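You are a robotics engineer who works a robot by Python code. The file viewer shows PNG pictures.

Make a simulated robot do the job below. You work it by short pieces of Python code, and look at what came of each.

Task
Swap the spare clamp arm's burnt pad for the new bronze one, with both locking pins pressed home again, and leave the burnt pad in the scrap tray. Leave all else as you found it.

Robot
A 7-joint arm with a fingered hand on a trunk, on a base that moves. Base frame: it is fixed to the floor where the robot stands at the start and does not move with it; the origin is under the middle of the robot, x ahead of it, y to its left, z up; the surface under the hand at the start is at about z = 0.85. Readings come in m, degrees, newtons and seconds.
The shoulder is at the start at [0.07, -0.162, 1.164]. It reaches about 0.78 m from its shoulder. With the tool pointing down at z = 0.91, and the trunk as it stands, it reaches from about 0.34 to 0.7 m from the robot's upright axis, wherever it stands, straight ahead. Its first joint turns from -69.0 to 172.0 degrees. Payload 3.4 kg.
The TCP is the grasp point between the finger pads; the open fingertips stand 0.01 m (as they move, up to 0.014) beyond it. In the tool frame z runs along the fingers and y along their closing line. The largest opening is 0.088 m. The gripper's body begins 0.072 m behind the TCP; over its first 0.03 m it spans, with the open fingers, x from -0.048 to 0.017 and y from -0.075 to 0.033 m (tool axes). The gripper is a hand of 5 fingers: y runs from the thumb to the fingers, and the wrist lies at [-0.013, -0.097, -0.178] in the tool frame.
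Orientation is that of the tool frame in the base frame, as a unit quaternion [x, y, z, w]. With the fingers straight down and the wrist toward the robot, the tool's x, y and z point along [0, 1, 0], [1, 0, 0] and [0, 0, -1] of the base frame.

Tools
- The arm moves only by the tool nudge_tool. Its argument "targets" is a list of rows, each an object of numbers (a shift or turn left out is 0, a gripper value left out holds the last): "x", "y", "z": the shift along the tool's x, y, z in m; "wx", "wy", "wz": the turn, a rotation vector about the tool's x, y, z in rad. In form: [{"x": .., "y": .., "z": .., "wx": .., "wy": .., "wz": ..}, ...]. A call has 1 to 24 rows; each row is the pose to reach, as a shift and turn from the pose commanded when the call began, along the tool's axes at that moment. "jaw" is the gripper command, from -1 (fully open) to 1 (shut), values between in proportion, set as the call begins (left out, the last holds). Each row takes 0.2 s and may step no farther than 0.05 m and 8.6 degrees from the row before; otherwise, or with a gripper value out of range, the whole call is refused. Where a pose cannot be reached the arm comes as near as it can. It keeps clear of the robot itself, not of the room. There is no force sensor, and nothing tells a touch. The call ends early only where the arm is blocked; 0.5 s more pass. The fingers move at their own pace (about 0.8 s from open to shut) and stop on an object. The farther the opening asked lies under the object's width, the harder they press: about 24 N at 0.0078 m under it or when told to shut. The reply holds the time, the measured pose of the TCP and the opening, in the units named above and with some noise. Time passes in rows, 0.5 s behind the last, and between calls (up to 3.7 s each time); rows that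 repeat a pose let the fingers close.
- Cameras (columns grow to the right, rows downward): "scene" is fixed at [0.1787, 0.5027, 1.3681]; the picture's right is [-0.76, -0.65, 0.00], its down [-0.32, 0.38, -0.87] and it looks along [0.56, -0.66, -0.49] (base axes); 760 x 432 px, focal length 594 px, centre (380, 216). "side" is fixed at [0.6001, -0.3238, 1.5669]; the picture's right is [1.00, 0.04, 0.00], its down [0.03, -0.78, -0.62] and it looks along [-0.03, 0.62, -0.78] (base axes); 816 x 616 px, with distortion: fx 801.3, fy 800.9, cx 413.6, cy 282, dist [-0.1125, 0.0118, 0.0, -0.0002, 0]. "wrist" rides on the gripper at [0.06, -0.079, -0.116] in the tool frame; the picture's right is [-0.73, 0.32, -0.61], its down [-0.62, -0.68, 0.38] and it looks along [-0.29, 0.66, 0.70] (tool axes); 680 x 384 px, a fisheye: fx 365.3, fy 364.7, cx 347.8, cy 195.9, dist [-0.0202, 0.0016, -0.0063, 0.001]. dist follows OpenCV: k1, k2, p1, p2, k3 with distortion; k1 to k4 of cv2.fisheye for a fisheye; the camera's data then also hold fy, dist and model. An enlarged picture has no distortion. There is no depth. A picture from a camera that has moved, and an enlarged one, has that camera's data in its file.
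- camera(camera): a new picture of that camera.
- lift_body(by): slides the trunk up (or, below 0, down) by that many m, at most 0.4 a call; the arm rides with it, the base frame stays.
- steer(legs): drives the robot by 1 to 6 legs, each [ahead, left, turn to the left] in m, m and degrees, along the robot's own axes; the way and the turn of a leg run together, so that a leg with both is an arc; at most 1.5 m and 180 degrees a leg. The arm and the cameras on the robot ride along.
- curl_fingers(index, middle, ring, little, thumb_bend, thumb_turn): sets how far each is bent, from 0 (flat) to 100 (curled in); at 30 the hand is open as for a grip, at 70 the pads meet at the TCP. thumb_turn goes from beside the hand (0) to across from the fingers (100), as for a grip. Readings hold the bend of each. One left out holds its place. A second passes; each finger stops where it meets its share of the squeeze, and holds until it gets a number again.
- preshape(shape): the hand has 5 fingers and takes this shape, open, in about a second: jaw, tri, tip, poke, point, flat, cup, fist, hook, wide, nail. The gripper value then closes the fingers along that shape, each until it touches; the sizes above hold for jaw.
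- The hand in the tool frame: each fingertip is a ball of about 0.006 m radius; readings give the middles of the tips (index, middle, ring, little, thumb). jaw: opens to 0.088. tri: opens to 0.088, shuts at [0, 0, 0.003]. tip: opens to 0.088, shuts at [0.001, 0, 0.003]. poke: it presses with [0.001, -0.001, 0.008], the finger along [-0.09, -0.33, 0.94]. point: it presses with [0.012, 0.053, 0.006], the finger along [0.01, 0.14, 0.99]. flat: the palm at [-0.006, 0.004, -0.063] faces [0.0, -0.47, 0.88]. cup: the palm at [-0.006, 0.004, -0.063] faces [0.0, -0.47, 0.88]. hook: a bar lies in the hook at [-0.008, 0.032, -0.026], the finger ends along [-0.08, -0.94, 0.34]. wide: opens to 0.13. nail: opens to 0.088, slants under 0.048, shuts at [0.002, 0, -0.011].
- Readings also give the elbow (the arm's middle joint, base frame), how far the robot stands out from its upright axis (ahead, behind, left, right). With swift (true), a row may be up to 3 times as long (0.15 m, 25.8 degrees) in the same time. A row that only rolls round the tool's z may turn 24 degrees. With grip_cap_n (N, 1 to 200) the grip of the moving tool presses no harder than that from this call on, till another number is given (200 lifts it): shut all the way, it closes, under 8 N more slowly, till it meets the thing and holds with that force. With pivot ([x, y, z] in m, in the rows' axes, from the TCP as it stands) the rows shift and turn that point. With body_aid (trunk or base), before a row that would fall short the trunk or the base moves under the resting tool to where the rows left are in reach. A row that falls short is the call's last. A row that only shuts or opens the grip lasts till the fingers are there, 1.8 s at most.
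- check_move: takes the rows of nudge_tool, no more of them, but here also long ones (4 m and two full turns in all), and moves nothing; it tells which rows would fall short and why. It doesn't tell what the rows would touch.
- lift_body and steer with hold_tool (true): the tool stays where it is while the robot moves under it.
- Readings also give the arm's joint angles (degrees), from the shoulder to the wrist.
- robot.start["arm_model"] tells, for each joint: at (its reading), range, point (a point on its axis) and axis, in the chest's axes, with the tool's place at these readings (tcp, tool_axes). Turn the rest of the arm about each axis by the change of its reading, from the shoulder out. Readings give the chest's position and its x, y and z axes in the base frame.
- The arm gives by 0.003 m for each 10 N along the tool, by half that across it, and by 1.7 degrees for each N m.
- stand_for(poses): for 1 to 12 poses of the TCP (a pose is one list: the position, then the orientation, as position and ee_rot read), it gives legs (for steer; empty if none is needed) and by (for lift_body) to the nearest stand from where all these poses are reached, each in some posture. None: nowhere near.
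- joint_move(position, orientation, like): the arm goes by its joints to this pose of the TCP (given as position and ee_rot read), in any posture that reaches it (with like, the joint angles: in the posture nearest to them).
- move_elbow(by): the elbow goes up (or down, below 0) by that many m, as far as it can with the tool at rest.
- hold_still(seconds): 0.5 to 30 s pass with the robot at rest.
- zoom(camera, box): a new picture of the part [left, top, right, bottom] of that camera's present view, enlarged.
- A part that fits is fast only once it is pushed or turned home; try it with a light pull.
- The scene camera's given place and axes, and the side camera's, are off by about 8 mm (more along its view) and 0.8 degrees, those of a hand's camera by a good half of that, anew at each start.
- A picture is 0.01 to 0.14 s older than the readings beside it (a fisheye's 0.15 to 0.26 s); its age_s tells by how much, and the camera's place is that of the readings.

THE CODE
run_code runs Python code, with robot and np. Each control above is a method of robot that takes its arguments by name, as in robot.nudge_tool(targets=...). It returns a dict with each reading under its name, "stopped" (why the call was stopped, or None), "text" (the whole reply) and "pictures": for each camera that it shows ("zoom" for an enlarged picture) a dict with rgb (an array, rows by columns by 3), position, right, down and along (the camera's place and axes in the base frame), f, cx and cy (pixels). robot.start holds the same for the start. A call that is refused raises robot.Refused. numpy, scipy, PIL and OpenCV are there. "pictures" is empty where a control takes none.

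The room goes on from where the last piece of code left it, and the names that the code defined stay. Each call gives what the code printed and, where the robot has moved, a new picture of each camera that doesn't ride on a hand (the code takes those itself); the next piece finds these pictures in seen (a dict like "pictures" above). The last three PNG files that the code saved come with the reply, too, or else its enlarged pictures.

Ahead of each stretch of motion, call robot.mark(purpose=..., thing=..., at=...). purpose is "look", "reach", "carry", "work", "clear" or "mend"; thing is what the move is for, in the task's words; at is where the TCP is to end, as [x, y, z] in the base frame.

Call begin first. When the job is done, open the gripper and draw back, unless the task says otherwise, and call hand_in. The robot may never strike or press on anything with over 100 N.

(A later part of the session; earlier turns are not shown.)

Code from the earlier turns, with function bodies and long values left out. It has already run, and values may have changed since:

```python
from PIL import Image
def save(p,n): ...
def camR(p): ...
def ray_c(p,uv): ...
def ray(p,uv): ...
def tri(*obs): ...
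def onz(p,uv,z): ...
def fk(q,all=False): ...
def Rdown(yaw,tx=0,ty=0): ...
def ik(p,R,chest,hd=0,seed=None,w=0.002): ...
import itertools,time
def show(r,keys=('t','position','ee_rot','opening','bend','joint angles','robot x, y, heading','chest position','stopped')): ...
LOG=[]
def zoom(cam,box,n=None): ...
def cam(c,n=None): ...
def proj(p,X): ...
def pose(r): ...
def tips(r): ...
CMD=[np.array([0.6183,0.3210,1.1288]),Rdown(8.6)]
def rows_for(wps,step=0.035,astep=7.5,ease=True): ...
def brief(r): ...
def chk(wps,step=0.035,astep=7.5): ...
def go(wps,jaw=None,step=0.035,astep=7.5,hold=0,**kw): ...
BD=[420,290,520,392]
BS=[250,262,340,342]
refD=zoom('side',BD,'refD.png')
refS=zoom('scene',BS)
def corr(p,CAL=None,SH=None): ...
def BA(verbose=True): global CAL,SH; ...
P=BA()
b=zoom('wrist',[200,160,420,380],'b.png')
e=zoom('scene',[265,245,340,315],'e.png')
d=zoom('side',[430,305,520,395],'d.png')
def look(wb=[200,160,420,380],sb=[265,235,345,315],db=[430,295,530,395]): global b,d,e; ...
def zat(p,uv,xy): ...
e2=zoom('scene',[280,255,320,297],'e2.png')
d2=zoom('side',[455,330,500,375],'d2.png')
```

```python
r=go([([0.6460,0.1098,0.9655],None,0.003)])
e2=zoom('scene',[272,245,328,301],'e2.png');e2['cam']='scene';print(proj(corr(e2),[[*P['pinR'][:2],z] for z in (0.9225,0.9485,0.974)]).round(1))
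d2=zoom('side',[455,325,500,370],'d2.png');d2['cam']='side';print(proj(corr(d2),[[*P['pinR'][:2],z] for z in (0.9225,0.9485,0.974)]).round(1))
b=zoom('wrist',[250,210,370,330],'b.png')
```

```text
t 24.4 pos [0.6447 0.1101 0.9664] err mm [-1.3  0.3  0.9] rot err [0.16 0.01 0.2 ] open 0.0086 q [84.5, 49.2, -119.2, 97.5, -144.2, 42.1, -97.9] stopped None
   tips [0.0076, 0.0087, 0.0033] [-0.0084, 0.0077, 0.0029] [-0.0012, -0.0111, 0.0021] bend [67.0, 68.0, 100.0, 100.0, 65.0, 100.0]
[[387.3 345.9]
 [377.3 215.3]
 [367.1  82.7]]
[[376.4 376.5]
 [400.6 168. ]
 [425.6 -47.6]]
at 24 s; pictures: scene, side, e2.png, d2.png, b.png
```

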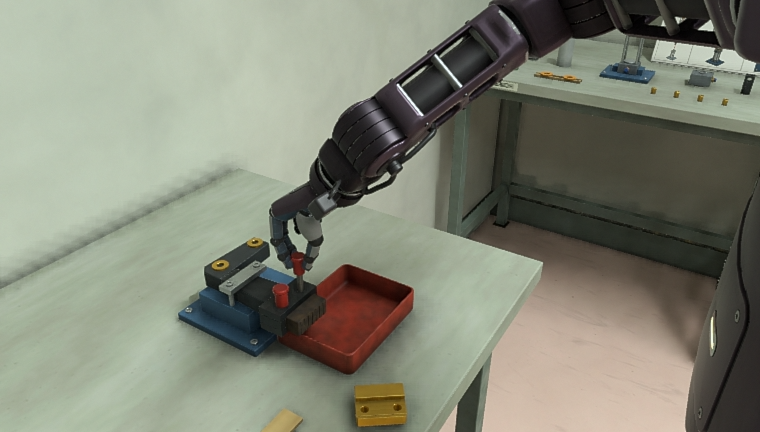

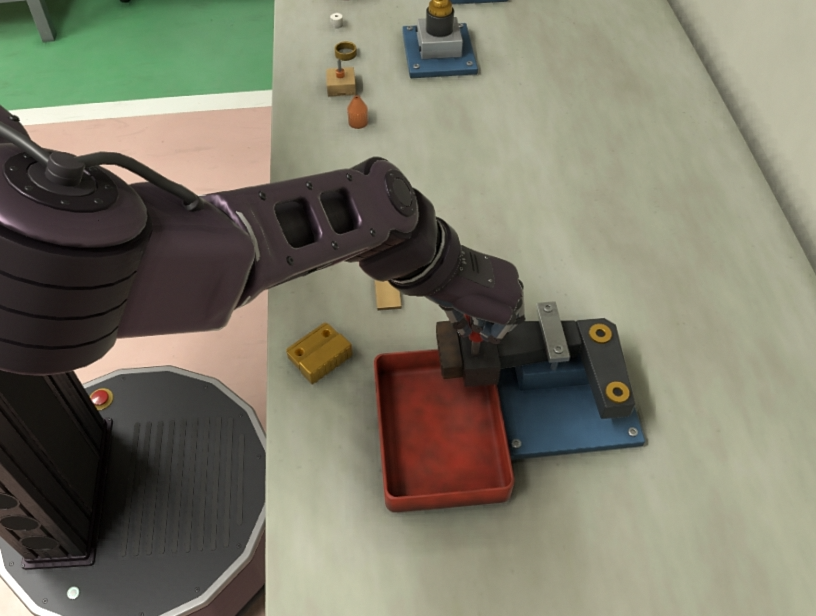

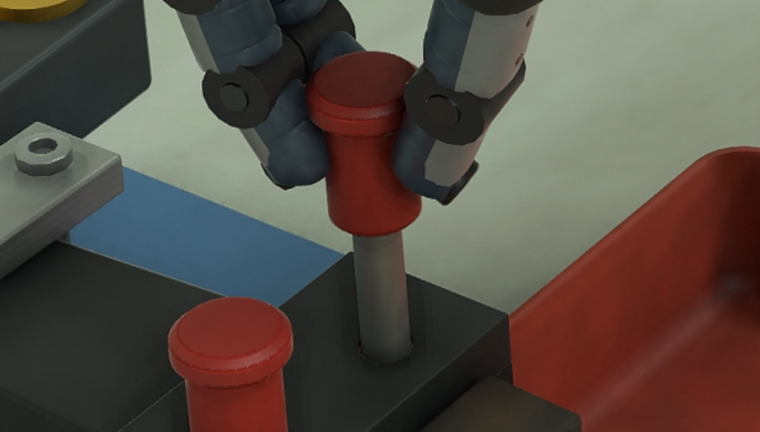

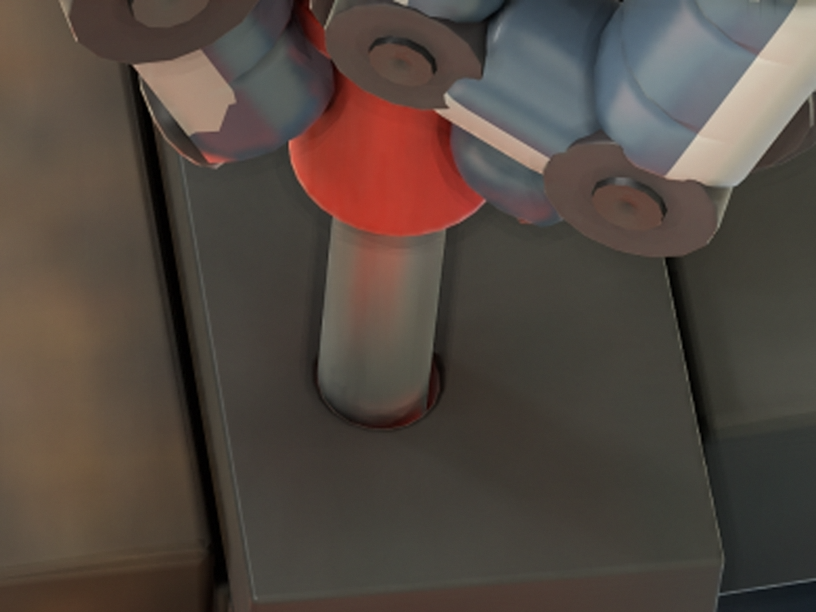

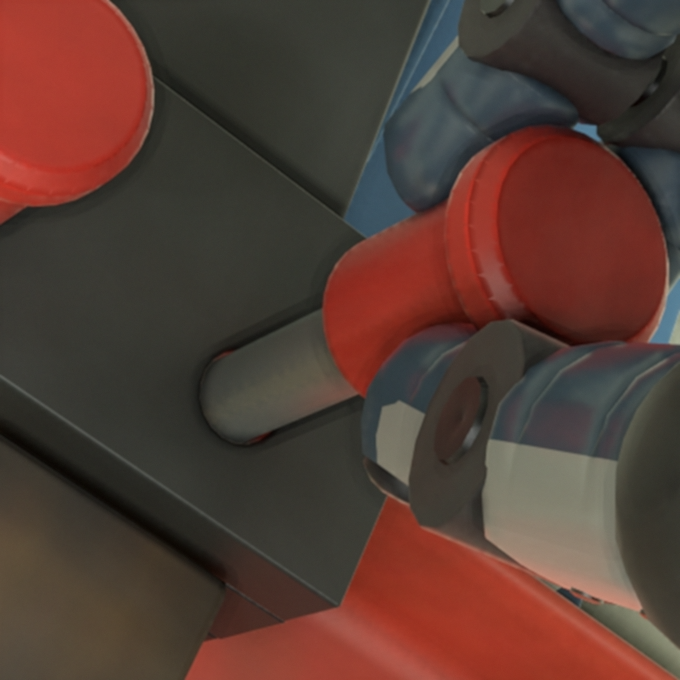

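```python
def pinlift(name,n=None,box=None):
    box=box or ([272,245,328,301] if name=='pinR' else [252,258,308,314])
    im=zoom('scene',box,n);im['cam']='scene';return im
r=go([([0.6462,0.1098,0.9610],None,0.0025)])
e2=pinlift('pinR','e2.png');print(proj(corr(e2),[[*P['pinR'][:2],0.9481+z] for z in (0.020,0.022,0.024)]).round(1))
d2=zoom('side',[455,325,500,370],'d2.png');d2['cam']='side'
```

```text
t 25.3 pos [0.6448 0.1094 0.9612] err mm [-1.4 -0.4  0.2] rot err [0.16 0.01 0.2 ] open 0.0085 q [83.7, 48.9, -119.0, 96.9, -144.8, 41.8, -97.5] stopped None
   tips [0.0076, 0.0087, 0.0033] [-0.0084, 0.0077, 0.0029] [-0.0012, -0.0111, 0.0021] bend [67.0, 68.0, 100.0, 100.0, 65.0, 100.0]
[[369.5 113.8]
 [368.7 103.3]
 [367.9  92.8]]
at 25 s; pictures: scene, side, e2.png, d2.png
```

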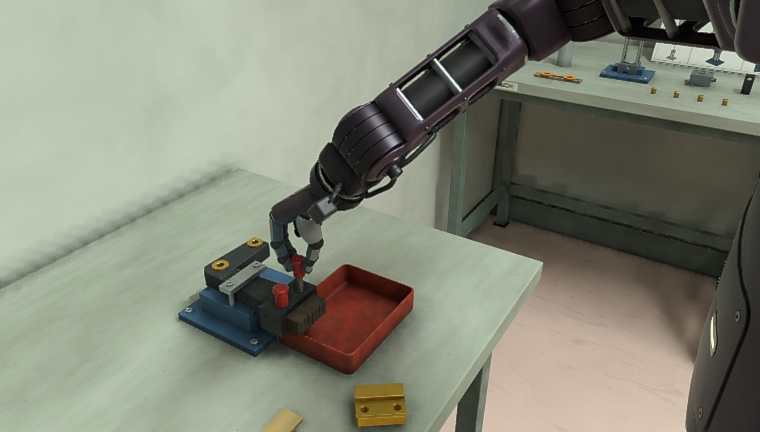

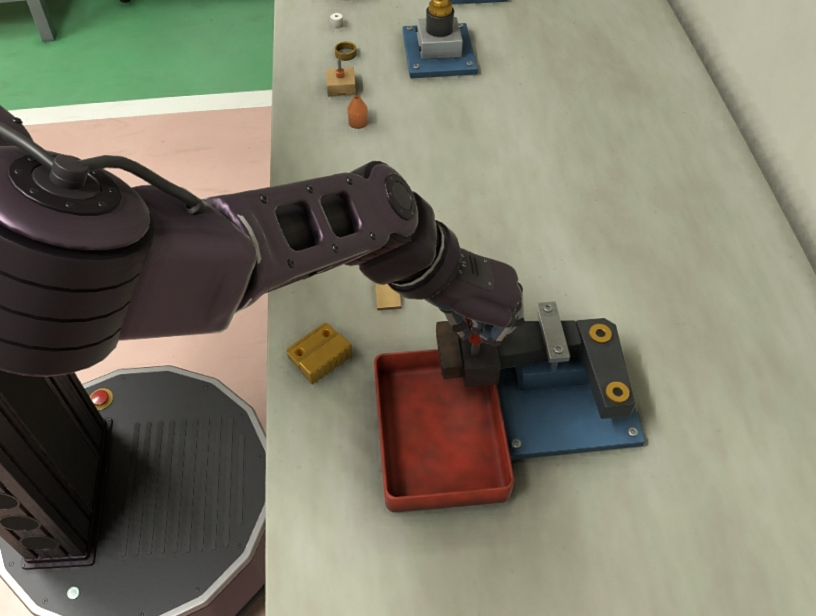

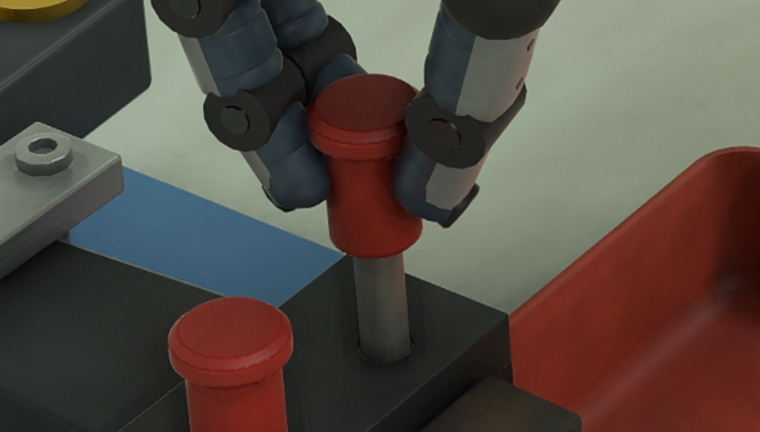

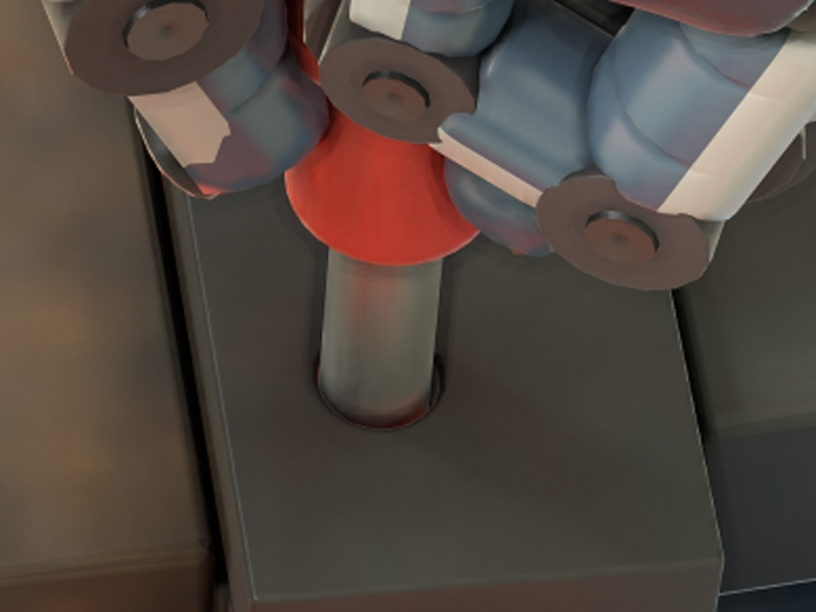

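```python
robot.mark(purpose='work',thing='locking pin',at=[0.646,0.110,0.975])
r=go([([0.6462,0.1098,0.9725],None,0.004)])
e2=pinlift('pinR','e2.png',[268,238,332,302]);print(proj(corr(e2),[[*P['pinR'][:2],0.9481+z] for z in (0.030,0.033,0.036)]).round(1))
d2=zoom('side',[455,320,505,370],'d2.png');d2['cam']='side'
b=zoom('wrist',[230,200,380,350],'b.png')
```

```text
t 26.4 pos [0.6443 0.1102 0.9746] err mm [-1.9  0.4  2.1] rot err [0.16 0.01 0.2 ] open 0.0084 q [85.4, 49.8, -119.1, 98.6, -143.2, 42.8, -98.6] stopped None
   tips [0.0076, 0.0087, 0.0033] [-0.0084, 0.0077, 0.0029] [-0.0012, -0.0111, 0.0021] bend [67.0, 68.0, 100.0, 100.0, 65.0, 100.0]
[[367.3 100.6]
 [366.2  86.6]
 [365.1  72.5]]
at 26 s; pictures: scene, side, e2.png, d2.png, b.png
```

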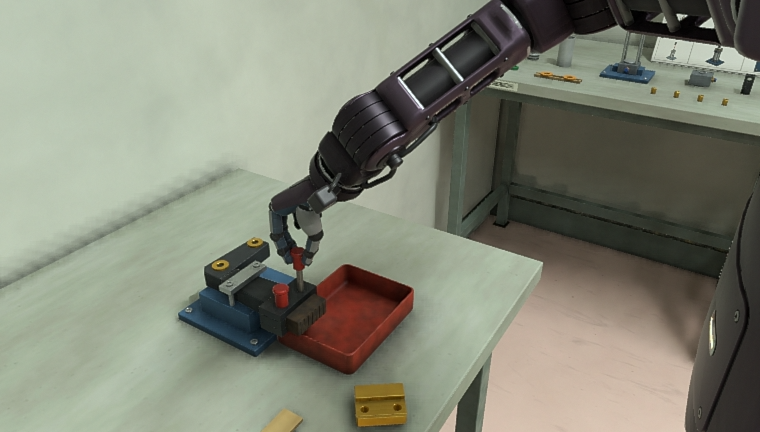

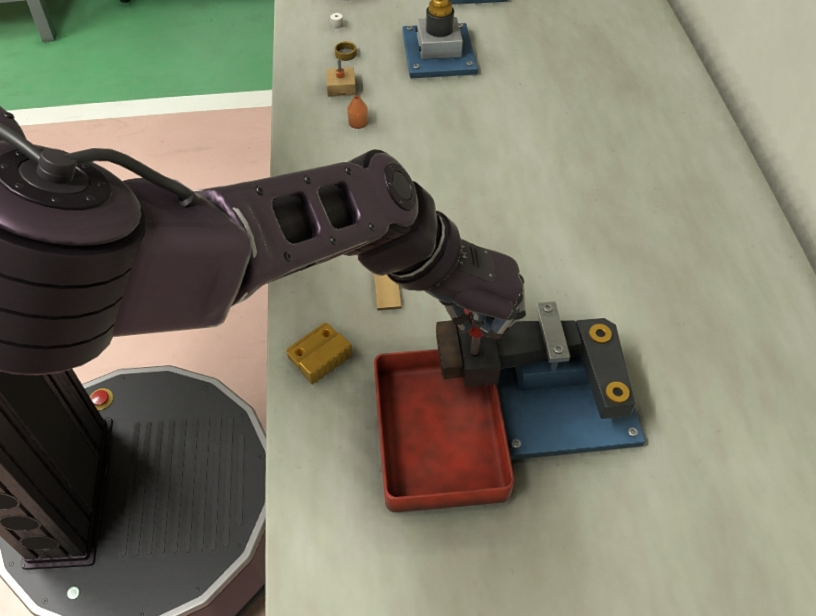

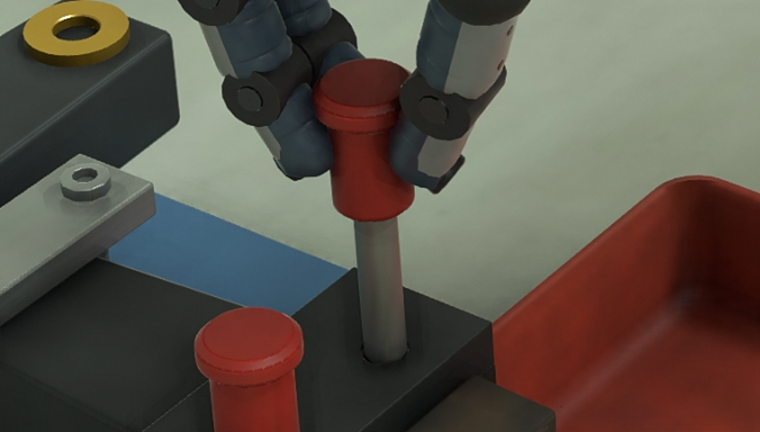

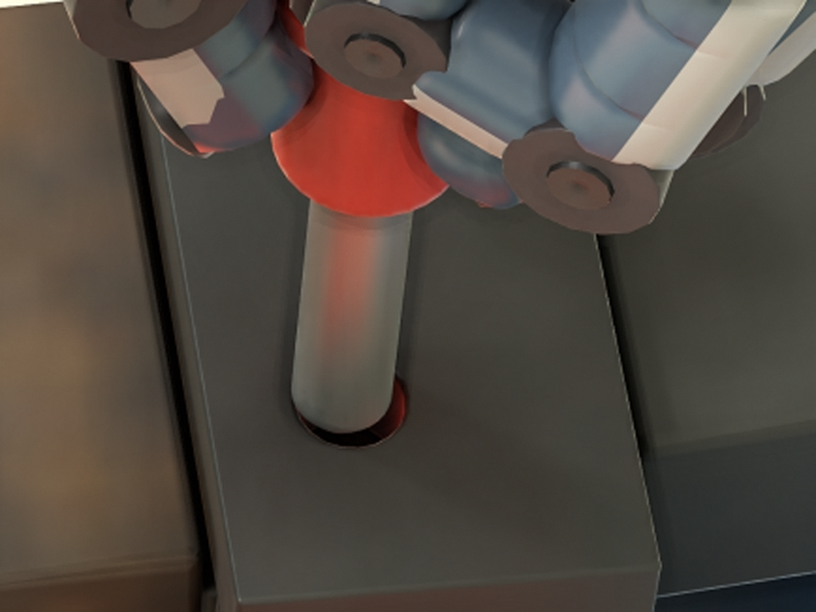

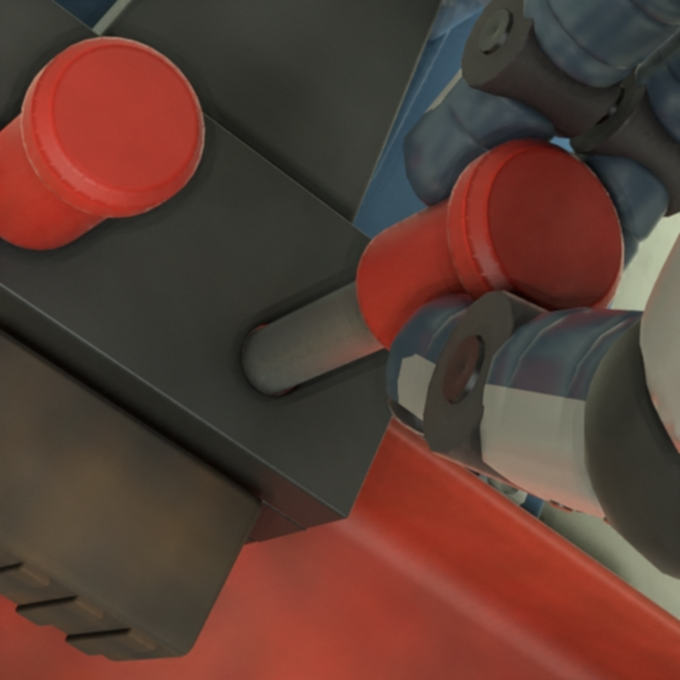

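```python
robot.mark(purpose='carry',thing='locking pin',at=[0.4639,0.1394,0.904])
r=go([([0.6462,0.1098,0.982],None,0.005),([0.640,0.1098,0.995],None,0.015)])
rP=r
e2=zoom('scene',[268,222,338,296],'e2.png');e2['cam']='scene'
d2=zoom('side',[445,305,505,365],'d2.png');d2['cam']='side'
b=zoom('wrist',[230,200,380,350],'b.png');b['cam']='wrist'
```

```text
t 27.6 pos [0.6387 0.11   0.9968] err mm [-1.3  0.2  1.8] rot err [0.07 0.09 0.2 ] open 0.0085 q [88.6, 51.7, -118.9, 102.7, -140.8, 45.5, -100.1] stopped None
   tips [0.0067, 0.0089, 0.0022] [-0.0084, 0.0077, 0.0029] [-0.0012, -0.0111, 0.0021] bend [68.0, 69.0, 100.0, 100.0, 65.0, 100.0]
at 28 s; pictures: scene, side, e2.png, d2.png, b.png
```

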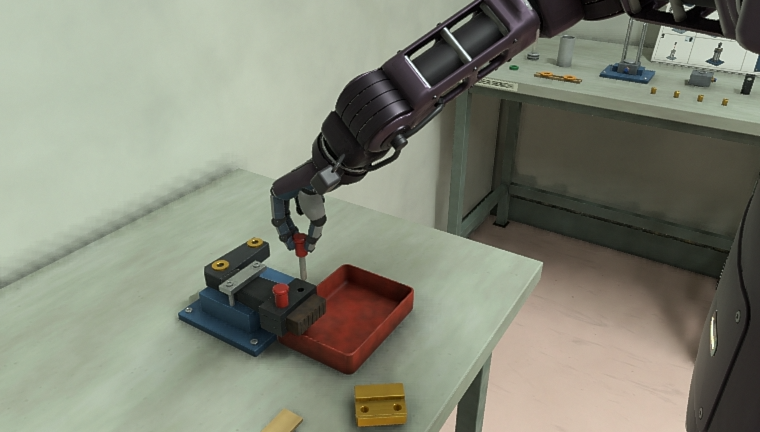

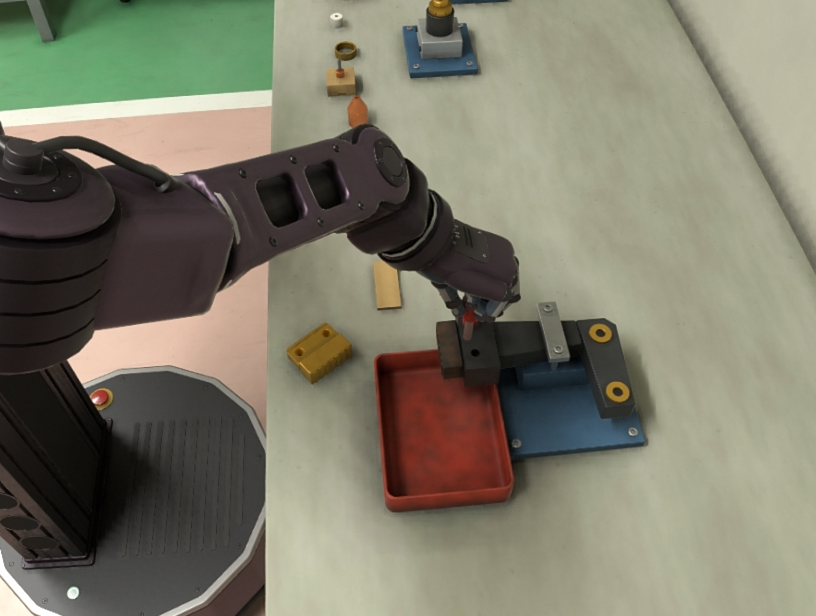

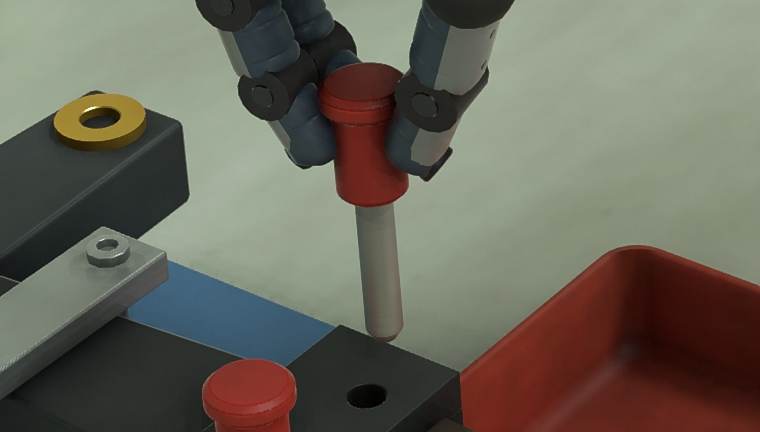

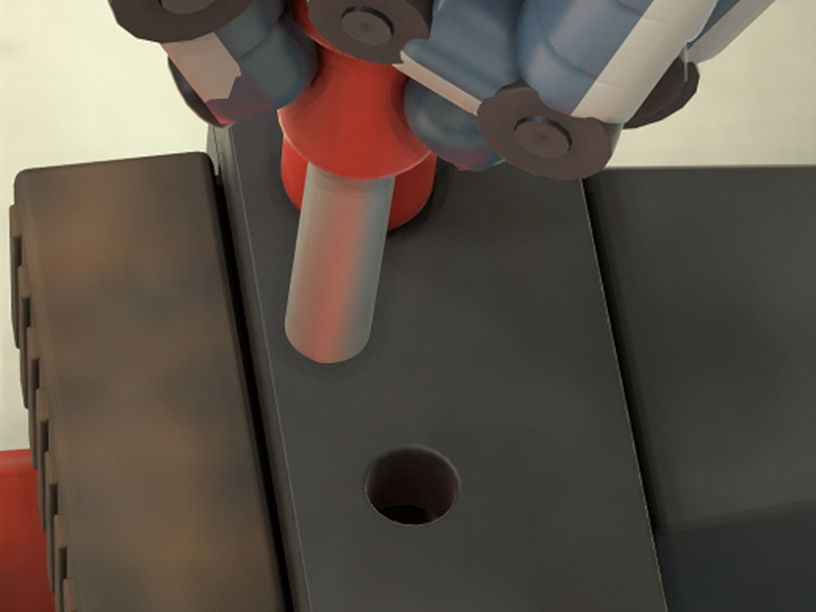

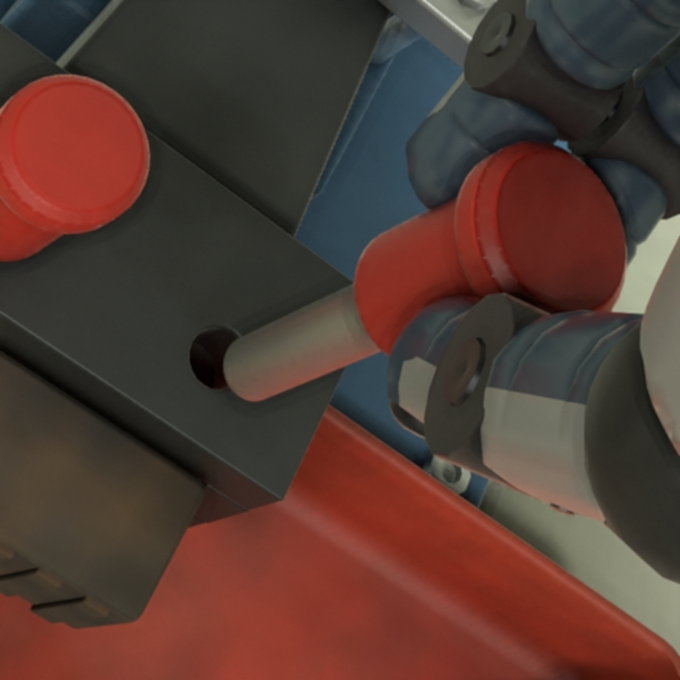

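```python
nowD=zoom('side',BD);nowS=zoom('scene',BS)
def blend(a,b,n):
    A=a['rgb'].astype(float).mean(2);B=b['rgb'].astype(float).mean(2);A*=90/np.median(A);B*=90/np.median(B)
    Image.fromarray(np.clip(np.dstack([A,B,B]),0,255).astype('uint8')).save(n)
blend(refD,nowD,'bl.png');blend(refS,nowS,'bl2.png')
p,R=pose(rP)
top,er=tri((corr(e2),(362,85)),(corr(b),(562,227)));print('top',top,er,R.T@(top-p))
sh,er=tri((corr(e2),(384.5,326)),(corr(d2),(329,329)),(corr(b),(252,369)));print('cyl end',sh,er,R.T@(sh-p))
nk,er=tri((corr(e2),(372,188)),(corr(d2),(356,113)));print('knob base',nk,er,R.T@(nk-p))
hR,er=tri((corr(e2),(366.5,396)),(corr(d2),(411.5,484)),(corr(b),(218,357)));print('bore R',hR,er)
for yw in (8,-15,-30,-45):
  for k in ('hole1','hole2'):
    q,e_,a_,m=ik(P[k]+[0,0,0.035],Rdown(yw),np.array([0.077,0.2388,1.324]),9,seed=np.array(rP['joint angles']),w=0.004);print(yw,k,q.round(),round(e_,4),round(m,1))
```

```text
top [0.642  0.1089 1.0018] [0. 0.] [-0.0016  0.003  -0.005 ]
cyl end [0.6364 0.1118 0.9462] [0.0005 0.0003 0.0006] [ 0.0021 -0.002   0.0506]
knob base [0.6369 0.1122 0.9803] [0.0003 0.0003] [ 0.0024 -0.0015  0.0165]
bore R [0.6456 0.1106 0.9228] [0.0006 0.0004 0.0007]
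8 hole1 [  77.   41. -130.  119. -164.   66.  -66.] 0.0057 0.0
8 hole2 [  21.   54.  -60.  123. -164.   68. -112.] 0.009 0.0
-15 hole1 [  81.   29. -140.  119. -158.   78.  -35.] 0.0 2.6
-15 hole2 [  81.   32. -144.  124. -163.   81.  -32.] 0.0 0.0
-30 hole1 [  87.   18. -147.  116. -143.   77.  -16.] 0.0 0.0
-30 hole2 [  85.   24. -147.  122. -148.   81.  -16.] 0.0013 0.0
-45 hole1 [  88.   13. -147.  112. -129.   76.   -7.] 0.0 0.0
-45 hole2 [  86.   19. -147.  118. -135.   81.   -4.] 0.0 0.0
at 28 s; pictures: bl.png, bl2.png
```

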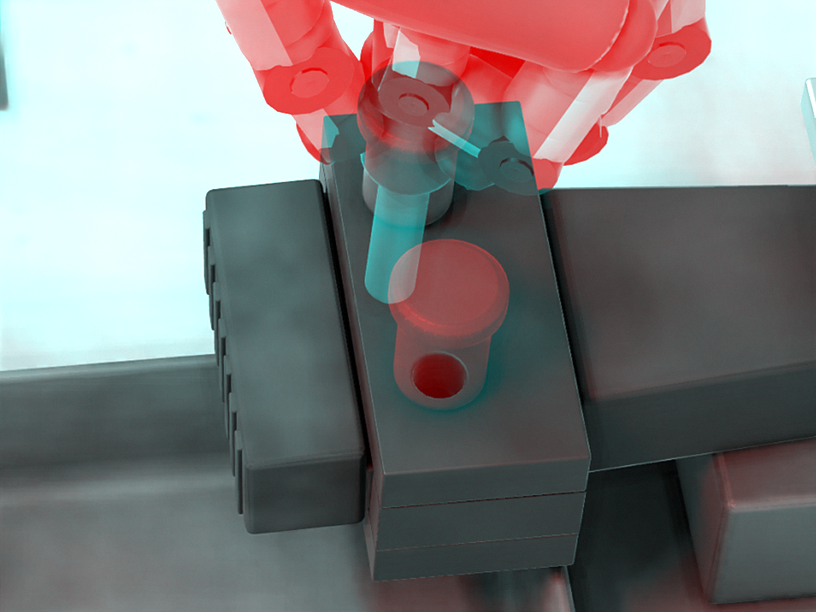

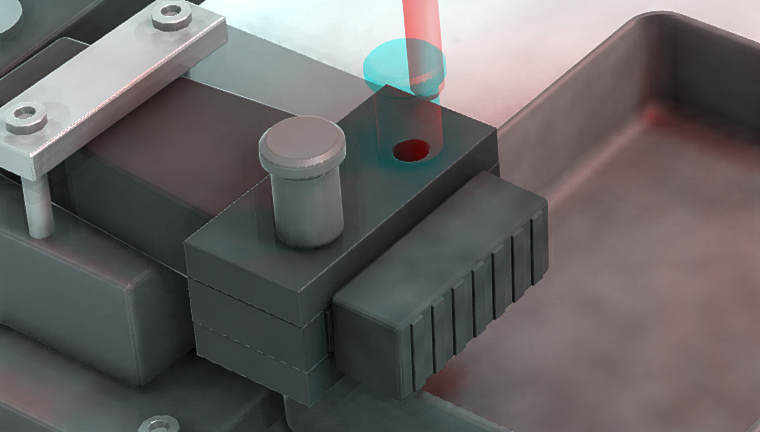

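```python
poses={'pinR':([0.645,0.111,0.94],8.3,0),'pinUp':([0.64,0.146,1.0],8.3,0),'h1':([0.4893,0.165,0.902],-5,0),'h1up':([0.4893,0.165,0.95],-5,0),'h2':([0.4639,0.1394,0.902],20,0),
'padB':([0.618,0.124,0.905],-81.7,10),'padB2':([0.583,0.119,0.905],-81.7,10),'new':([0.49,0.137,0.862],45,10),'tray':([0.58,0.06,0.868],-70,10),'trayPin':([0.60,0.06,0.905],15,0)}
def best(p,R,ch,hd):
    out=[]
    for sd in (np.array(rP['joint angles']),):
        q,e_,a_,m=ik(p,R,ch,hd,seed=sd,w=0.004);out.append(m if e_<0.001 and a_<0.3 else -e_*1000-a_)
    return max(out)
res=[]
for (bx,by),h in itertools.product([(0.077,0.239),(0.04,0.233),(0.0,0.227),(-0.03,0.222),(0.0,0.17),(0.0,0.29),(0.04,0.29)],[1.2,1.26,1.324]):
    ms=[best(p,Rdown(yw,0,ty),np.array([bx,by,h]),9) for p,yw,ty in poses.values()]
    print(bx,by,h,np.round(ms),round(min(ms),1))
```

```text
0.077 0.239 1.2 [25. 21.  4.  2.  1.  1.  0. 22.  2. 30.] 0.0
0.077 0.239 1.26 [25. 23.  2.  3.  0.  4.  1. 25.  6. 22.] 0.0
0.077 0.239 1.324 [17. 23.  0.  2. -3.  8.  5. 26.  9. 15.] -3.3
0.04 0.233 1.2 [29. 24.  7.  9.  9.  4.  2. 16.  6. 34.] 1.6
0.04 0.233 1.26 [31. 27.  7.  7.  4.  7.  4. 22. 10. 27.] 3.8
0.04 0.233 1.324 [24. 28.  0.  7.  0.  9.  9. 27. 12. 21.] 0.0
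0.0 0.227 1.2 [32. 27. 11. 12. 17.  7.  4.  6. 10. 37.] 4.4
0.0 0.227 1.26 [37. 31. 11. 11.  9.  7.  8. 12. 11. 35.] 7.4
0.0 0.227 1.324 [33. 35.  5. 11.  2.  9.  9. 17. 14. 30.] 1.7
-0.03 0.222 1.2 [35. 29. 14. 14. 22.  5.  7.  0. 11. 32.] 0.0
-0.03 0.222 1.26 [40. 33. 15. 14. 13.  6.  8. -2. 13. 34.] -2.2
-0.03 0.222 1.324 [40. 39.  8. 14.  6. 11.  9.  7. 17. 35.] 5.7
0.0 0.17 1.2 [30. 26. 13. 14. 17.  4.  5. 24.  8. 34.] 4.4
0.0 0.17 1.26 [35. 29. 12. 13.  8.  5.  6. 27. 11. 29.] 4.9
0.0 0.17 1.324 [31. 33. 11. 12.  0.  6.  7. 30. 13. 24.] 0.0
0.0 0.29 1.2 [35. 28. 11. 11. 18.  8.  5. -7. 10. 23.] -7.2
0.0 0.29 1.26 [38. 33.  9. 12. 14.  9.  9.  0. 12. 27.] 0.0
0.0 0.29 1.324 [39. 39.  1.  7.  7. 11. 11.  7. 17. 30.] 0.5
0.04 0.29 1.2 [32. 25.  7.  6.  9.  4.  1.  0.  7. 30.] 0.0
0.04 0.29 1.26 [35. 29.  4.  7.  8.  9.  5.  3. 10. 34.] 3.3
0.04 0.29 1.324 [28. 30. -4.  2.  2. 10. 10. 16. 13. 29.] -3.8
at 28 s; pictures: none, as the robot has not moved
```

```python
def sync(r,n=None):
    p,R=pose(r);CMD[0]=p;CMD[1]=R
robot.mark(purpose='carry',thing='locking pin',at=[0.4639,0.1394,0.904])
r=robot.steer(legs=[[-0.078,0,0]]);LOG.append(r);show(r);sync(r)
wps=[([0.4655,0.1385,0.990],Rdown(20),0.03)]
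chk(wps);r=go(wps)
r=robot.lift_body(by=-0.055);LOG.append(r);show(r);CMD[0]=CMD[0]+[0,0,-0.055];brief(r)
def look3(X,ws=75,ss=45,ds=45,wrist=True):
    global b,e,d
    def box(c,s,W,H):
        u,v=c;u=min(max(u,s),W-s);v=min(max(v,s),H-s);return [u-s,v-s,u+s,v+s]
    S0=dict(robot.start['pictures']['scene'],cam='scene');D0=dict(robot.start['pictures']['side'],cam='side')
    if wrist:
        W0=cam('wrist');W0['cam']='wrist'
        b=zoom('wrist',box(proj(corr(W0),X)[0],ws,680,384),'b.png');b['cam']='wrist'
    e=zoom('scene',box(proj(corr(S0),X)[0],ss,760,432),'e.png');e['cam']='scene'
    d=zoom('side',box(proj(corr(D0),X)[0],ds,816,616),'d.png');d['cam']='side'
look3(P['hole2']+[0,0,0.03])
for im in (b,e,d):print(im['cam'],proj(corr(im),[P['hole2'],P['hole2']+[0,0,0.018],P['hole2']+[0,0,0.05]]).round(1).tolist())
```

```text
{'t': 29.3, 'position': [0.5615, 0.0983, 0.9963], 'ee_rot': [0.652, 0.758, 0.0, -0.001], 'opening': 0.0085, 'bend': [68.0, 69.0, 100.0, 100.0, 65.0, 100.0], 'joint angles': [88.6, 51.7, -118.9, 102.6, -140.8, 45.4, -100.1], 'robot x, y, heading': [-0.0004, 0.2278, 8.7], 'chest position': [0.0001, 0.2263, 1.3241], 'stopped': None}
4 every row is in reach
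fingertips at the last pose, as now bent (base frame): [[0.472, 0.149, 0.987], [0.476, 0.134, 0.987], [0.469, 0.118, 1.045], [0.471, 0.108, 1.049], [0.455, 0.134, 0.988]]
t 31.0 pos [0.4642 0.1399 0.9906] err mm [-1.3  1.4  0.6] rot err [ 0.07  0.09 -0.05] open 0.0085 q [84.1, 55.4, -118.5, 122.9, -154.1, 53.4, -95.6] stopped None
   tips [0.0067, 0.0089, 0.0022] [-0.0084, 0.0077, 0.0029] [-0.0012, -0.0111, 0.0021] bend [68.0, 69.0, 100.0, 100.0, 65.0, 100.0]
{'t': 32.3, 'position': [0.4657, 0.1396, 0.9356], 'ee_rot': [0.574, 0.819, 0.0, -0.001], 'opening': 0.0085, 'bend': [68.0, 69.0, 100.0, 100.0, 65.0, 100.0], 'joint angles': [85.2, 54.8, -120.1, 122.6, -154.5, 52.8, -94.4], 'robot x, y, heading': [-0.0004, 0.2278, 8.7], 'chest position': [0.0001, 0.2265, 1.2707], 'stopped': None}
t 32.3 pos [0.4657 0.1396 0.9356] err mm [0.2 1.1 0.6] rot err [ 0.07  0.09 -0.05] open 0.0085 q [85.2, 54.8, -120.1, 122.6, -154.5, 52.8, -94.4] stopped None
   tips [0.0067, 0.0089, 0.0022] [-0.0084, 0.0077, 0.0029] [-0.0012, -0.0111, 0.0021] bend [68.0, 69.0, 100.0, 100.0, 65.0, 100.0]
wrist [[255.8, 356.6], [319.1, 329.9], [456.6, 272.0]]
scene [[381.9, 314.2], [383.4, 258.0], [386.2, 154.1]]
side [[432.8, 420.3], [420.3, 354.5], [397.0, 232.0]]
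at 32 s; pictures: scene, side, b.png, e.png, d.png
```

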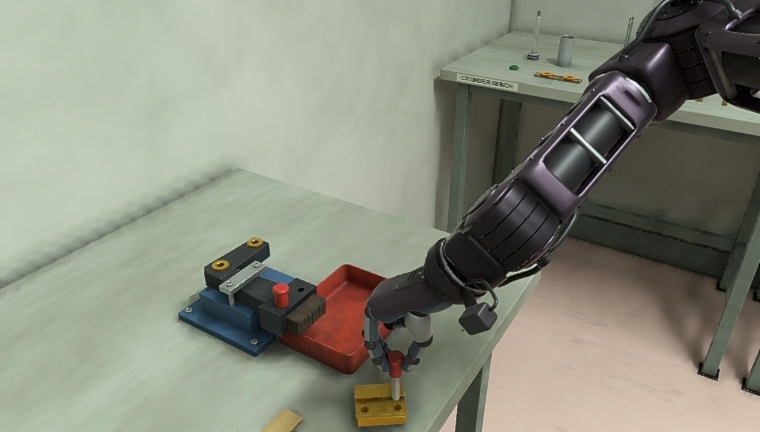

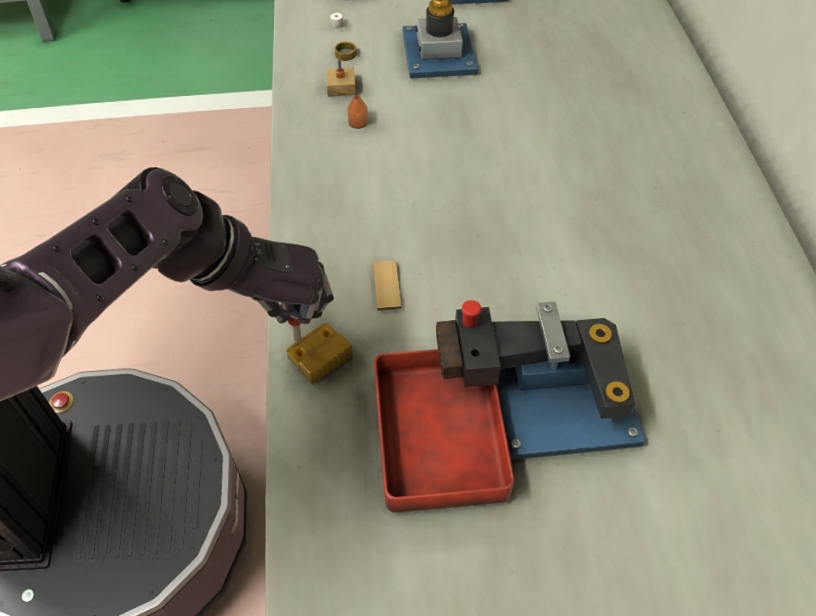

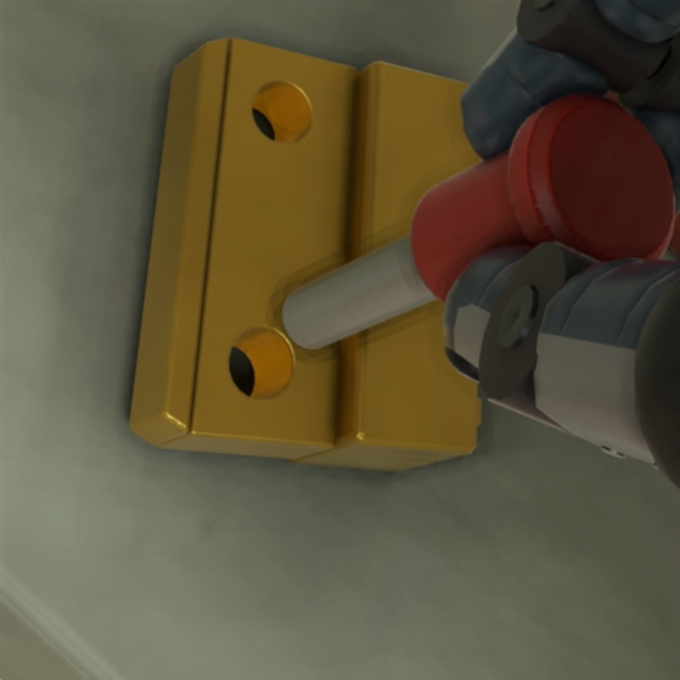

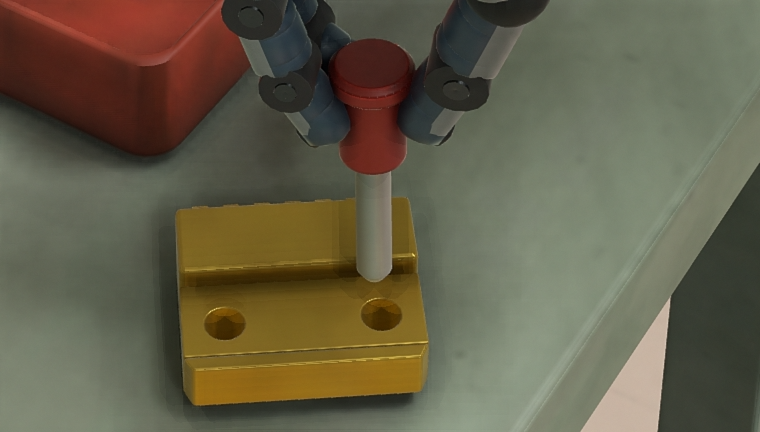

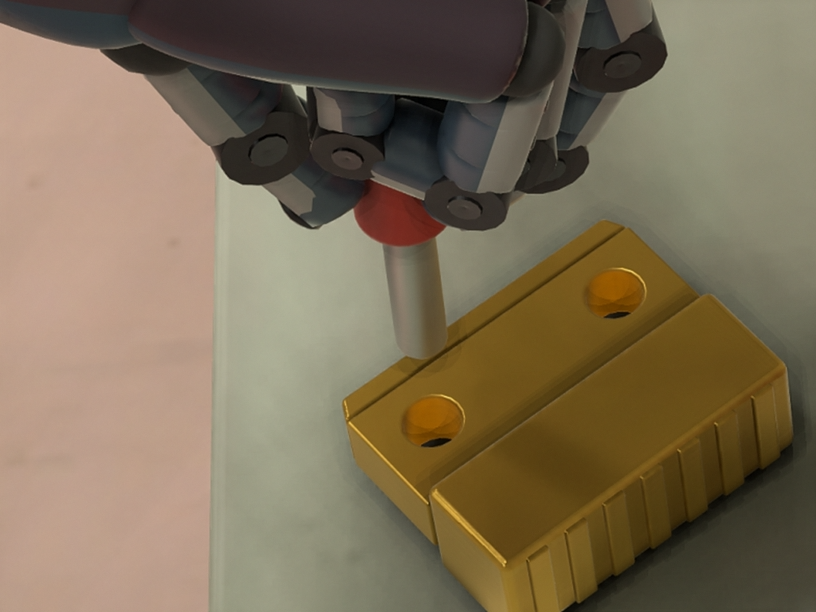

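```python
def axis3(*obs):
    Ns=[];cs=[]
    for p,u1,u2 in obs:
        q=corr(p);o,d1=ray(q,u1);_,d2_=ray(q,u2);n=np.cross(d1,d2_);n/=np.linalg.norm(n);Ns.append(n);cs.append(n@o)
    Ns=np.array(Ns);cs=np.array(cs)
    return lambda z:np.r_[np.linalg.lstsq(Ns[:,:2],cs-Ns[:,2]*z,rcond=None)[0],z]
ax=axis3((e,(372.5,66),(374,262)),(d,(402,205),(421.5,336)))
print(ax(0.92),ax(0.885),ax(0.867),P['hole2'])
print(tri((corr(e),(374,263)),(corr(d),(421.5,338))))
print('holes',tri((corr(e),(381.5,314)),(corr(d),(433,420)))[0],tri((corr(e),(225,323.5)),(corr(d),(615,293)))[0])
ax2=axis3((b,(310,319),(600,178)),(d,(402,205),(421.5,336)));print(ax2(0.92),ax2(0.885),onz(corr(b),(262,362),0.867))
```

```text
[0.4642 0.1436 0.92  ] [0.4635 0.1432 0.885 ] [0.4631 0.143  0.867 ] [0.4639 0.1394 0.867 ]
(array([0.464 , 0.1422, 0.8856]), array([0.0003, 0.0003]))
holes [0.4639 0.1394 0.8671] [0.4894 0.165  0.867 ]
[0.4647 0.1417 0.92  ] [0.464  0.1411 0.885 ] [0.4642 0.1383 0.867 ]
at 32 s; pictures: none, as the robot has not moved
```

```python
c0=CMD[0].copy()
r=go([(c0+[0.0001,-0.003,-0.0135],None,0.007)])
look3(P['hole2']+[0,0,0.015],ws=55,ss=30,ds=30)
for im in (b,e,d):print(im['cam'],proj(corr(im),[P['hole2'],P['hole2']+[0,0,0.005],P['hole2']+[0,0,0.035]]).round(1).tolist())
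```

```text
t 33.1 pos [0.4649 0.1359 0.9211] err mm [-0.7  0.4 -0.4] rot err [ 0.07  0.09 -0.05] open 0.0077 q [82.8, 54.6, -120.1, 121.0, -156.9, 51.7, -93.5] stopped None
   tips [0.0074, 0.0087, 0.0026] [-0.0087, 0.0071, 0.0033] [-0.0005, -0.0123, 0.0014] bend [68.0, 69.0, 100.0, 100.0, 65.0, 100.0]
wrist [[285.1, 355.3], [310.7, 343.7], [487.7, 262.9]]
scene [[382.9, 291.2], [383.5, 268.1], [387.3, 125.1]]
side [[434.0, 396.8], [428.9, 369.8], [397.0, 202.1]]
at 33 s; pictures: scene, side, b.png, e.png, d.png
```

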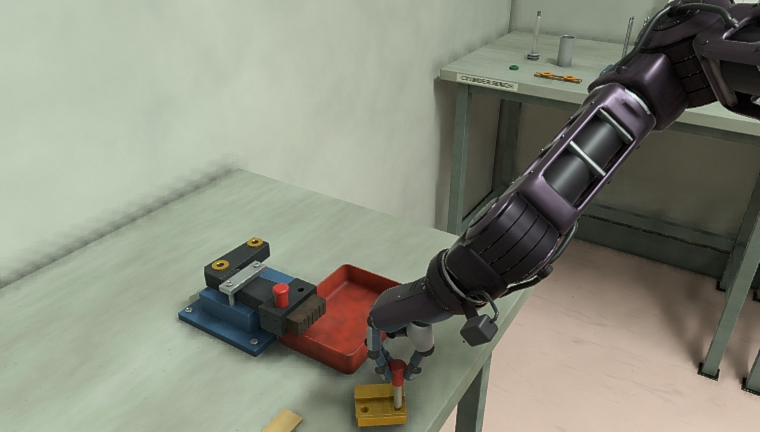

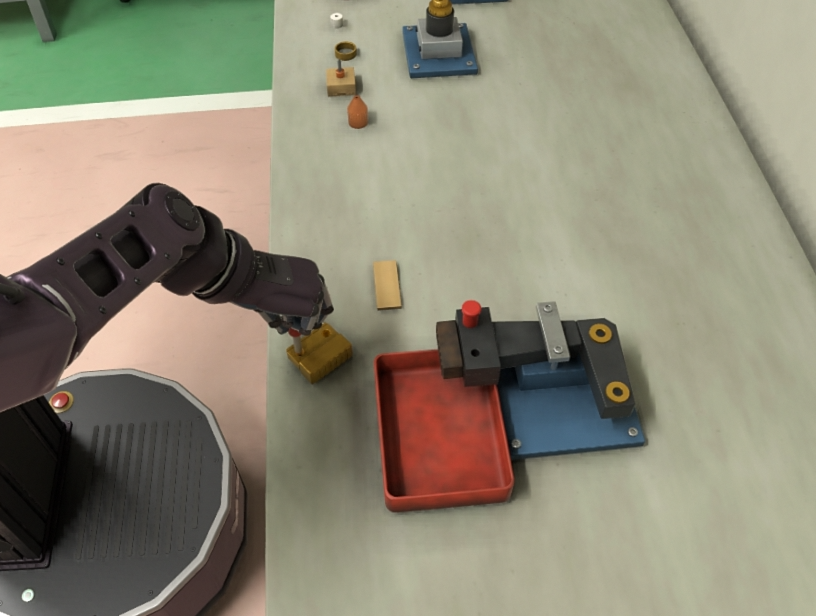

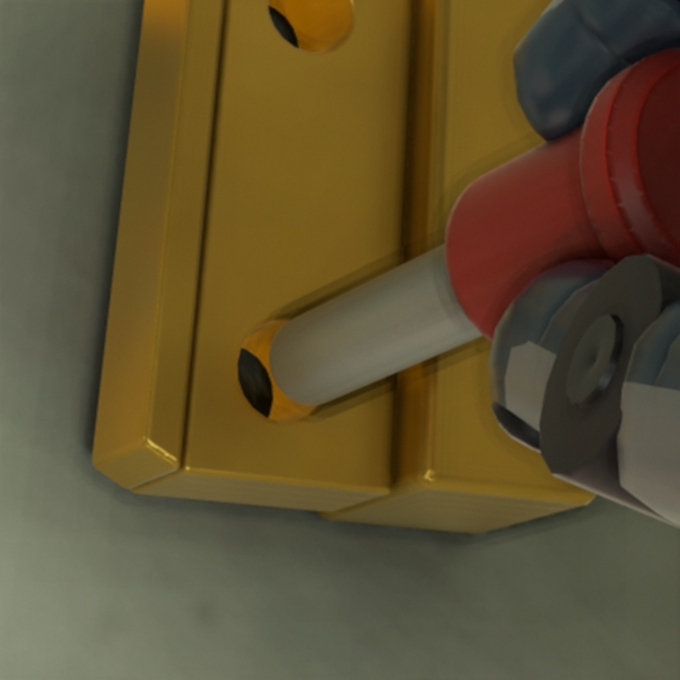

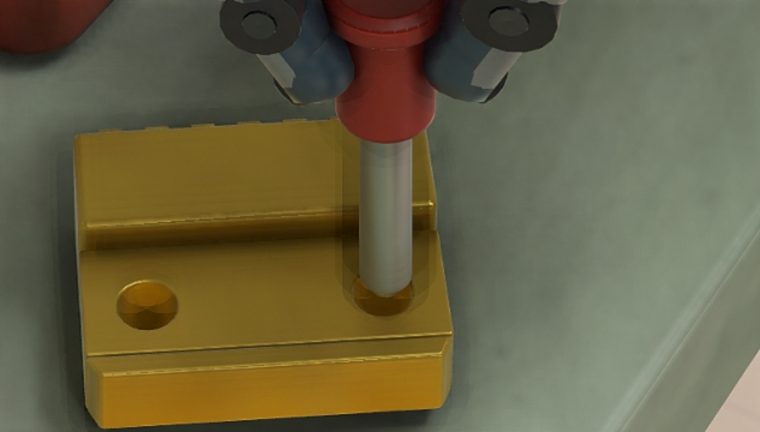

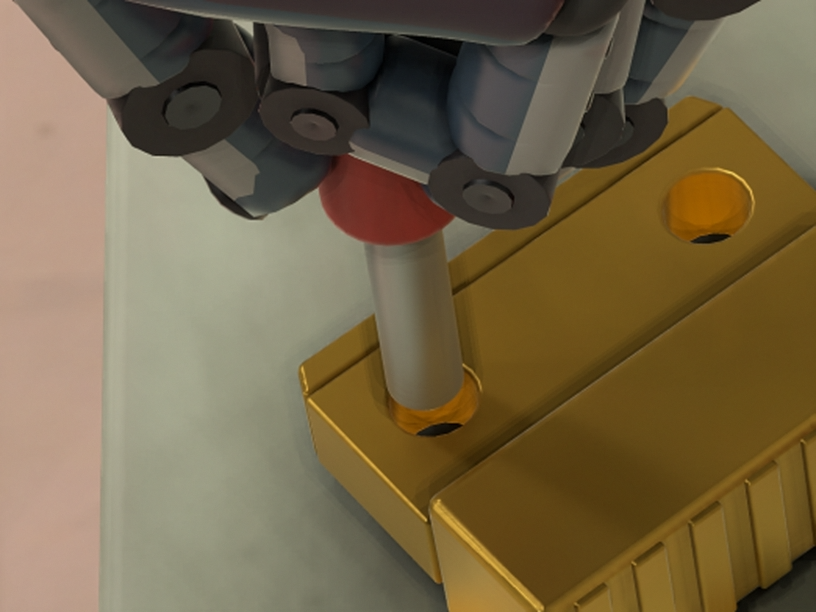

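```python
c1=CMD[0].copy()
r=go([(c1+[0.0004,0,-0.004],None,0.004),(c1+[0.0004,-0.0002,-0.0180],None,0.005)])
look3(P['hole2']+[0,0,0.015],ws=65,ss=36,ds=40)
for im in (e,):print(im['cam'],proj(corr(im),[P['hole2'],[*P['hole2'][:2],0.85+0.0595]]).round(1).tolist())
```

```text
t 34.7 pos [0.4665 0.138  0.9048] err mm [0.5 2.7 1.3] rot err [ 0.07  0.09 -0.05] open 0.0087 q [79.9, 53.6, -119.8, 118.7, -159.7, 50.6, -92.3] stopped None
   tips [0.0074, 0.0079, 0.0034] [-0.0076, 0.0078, 0.0033] [-0.0012, -0.0114, 0.0023] bend [68.0, 69.0, 100.0, 100.0, 65.0, 100.0]
scene [[382.4, 284.7], [386.9, 115.7]]
at 35 s; pictures: scene, side, b.png, e.png, d.png
```

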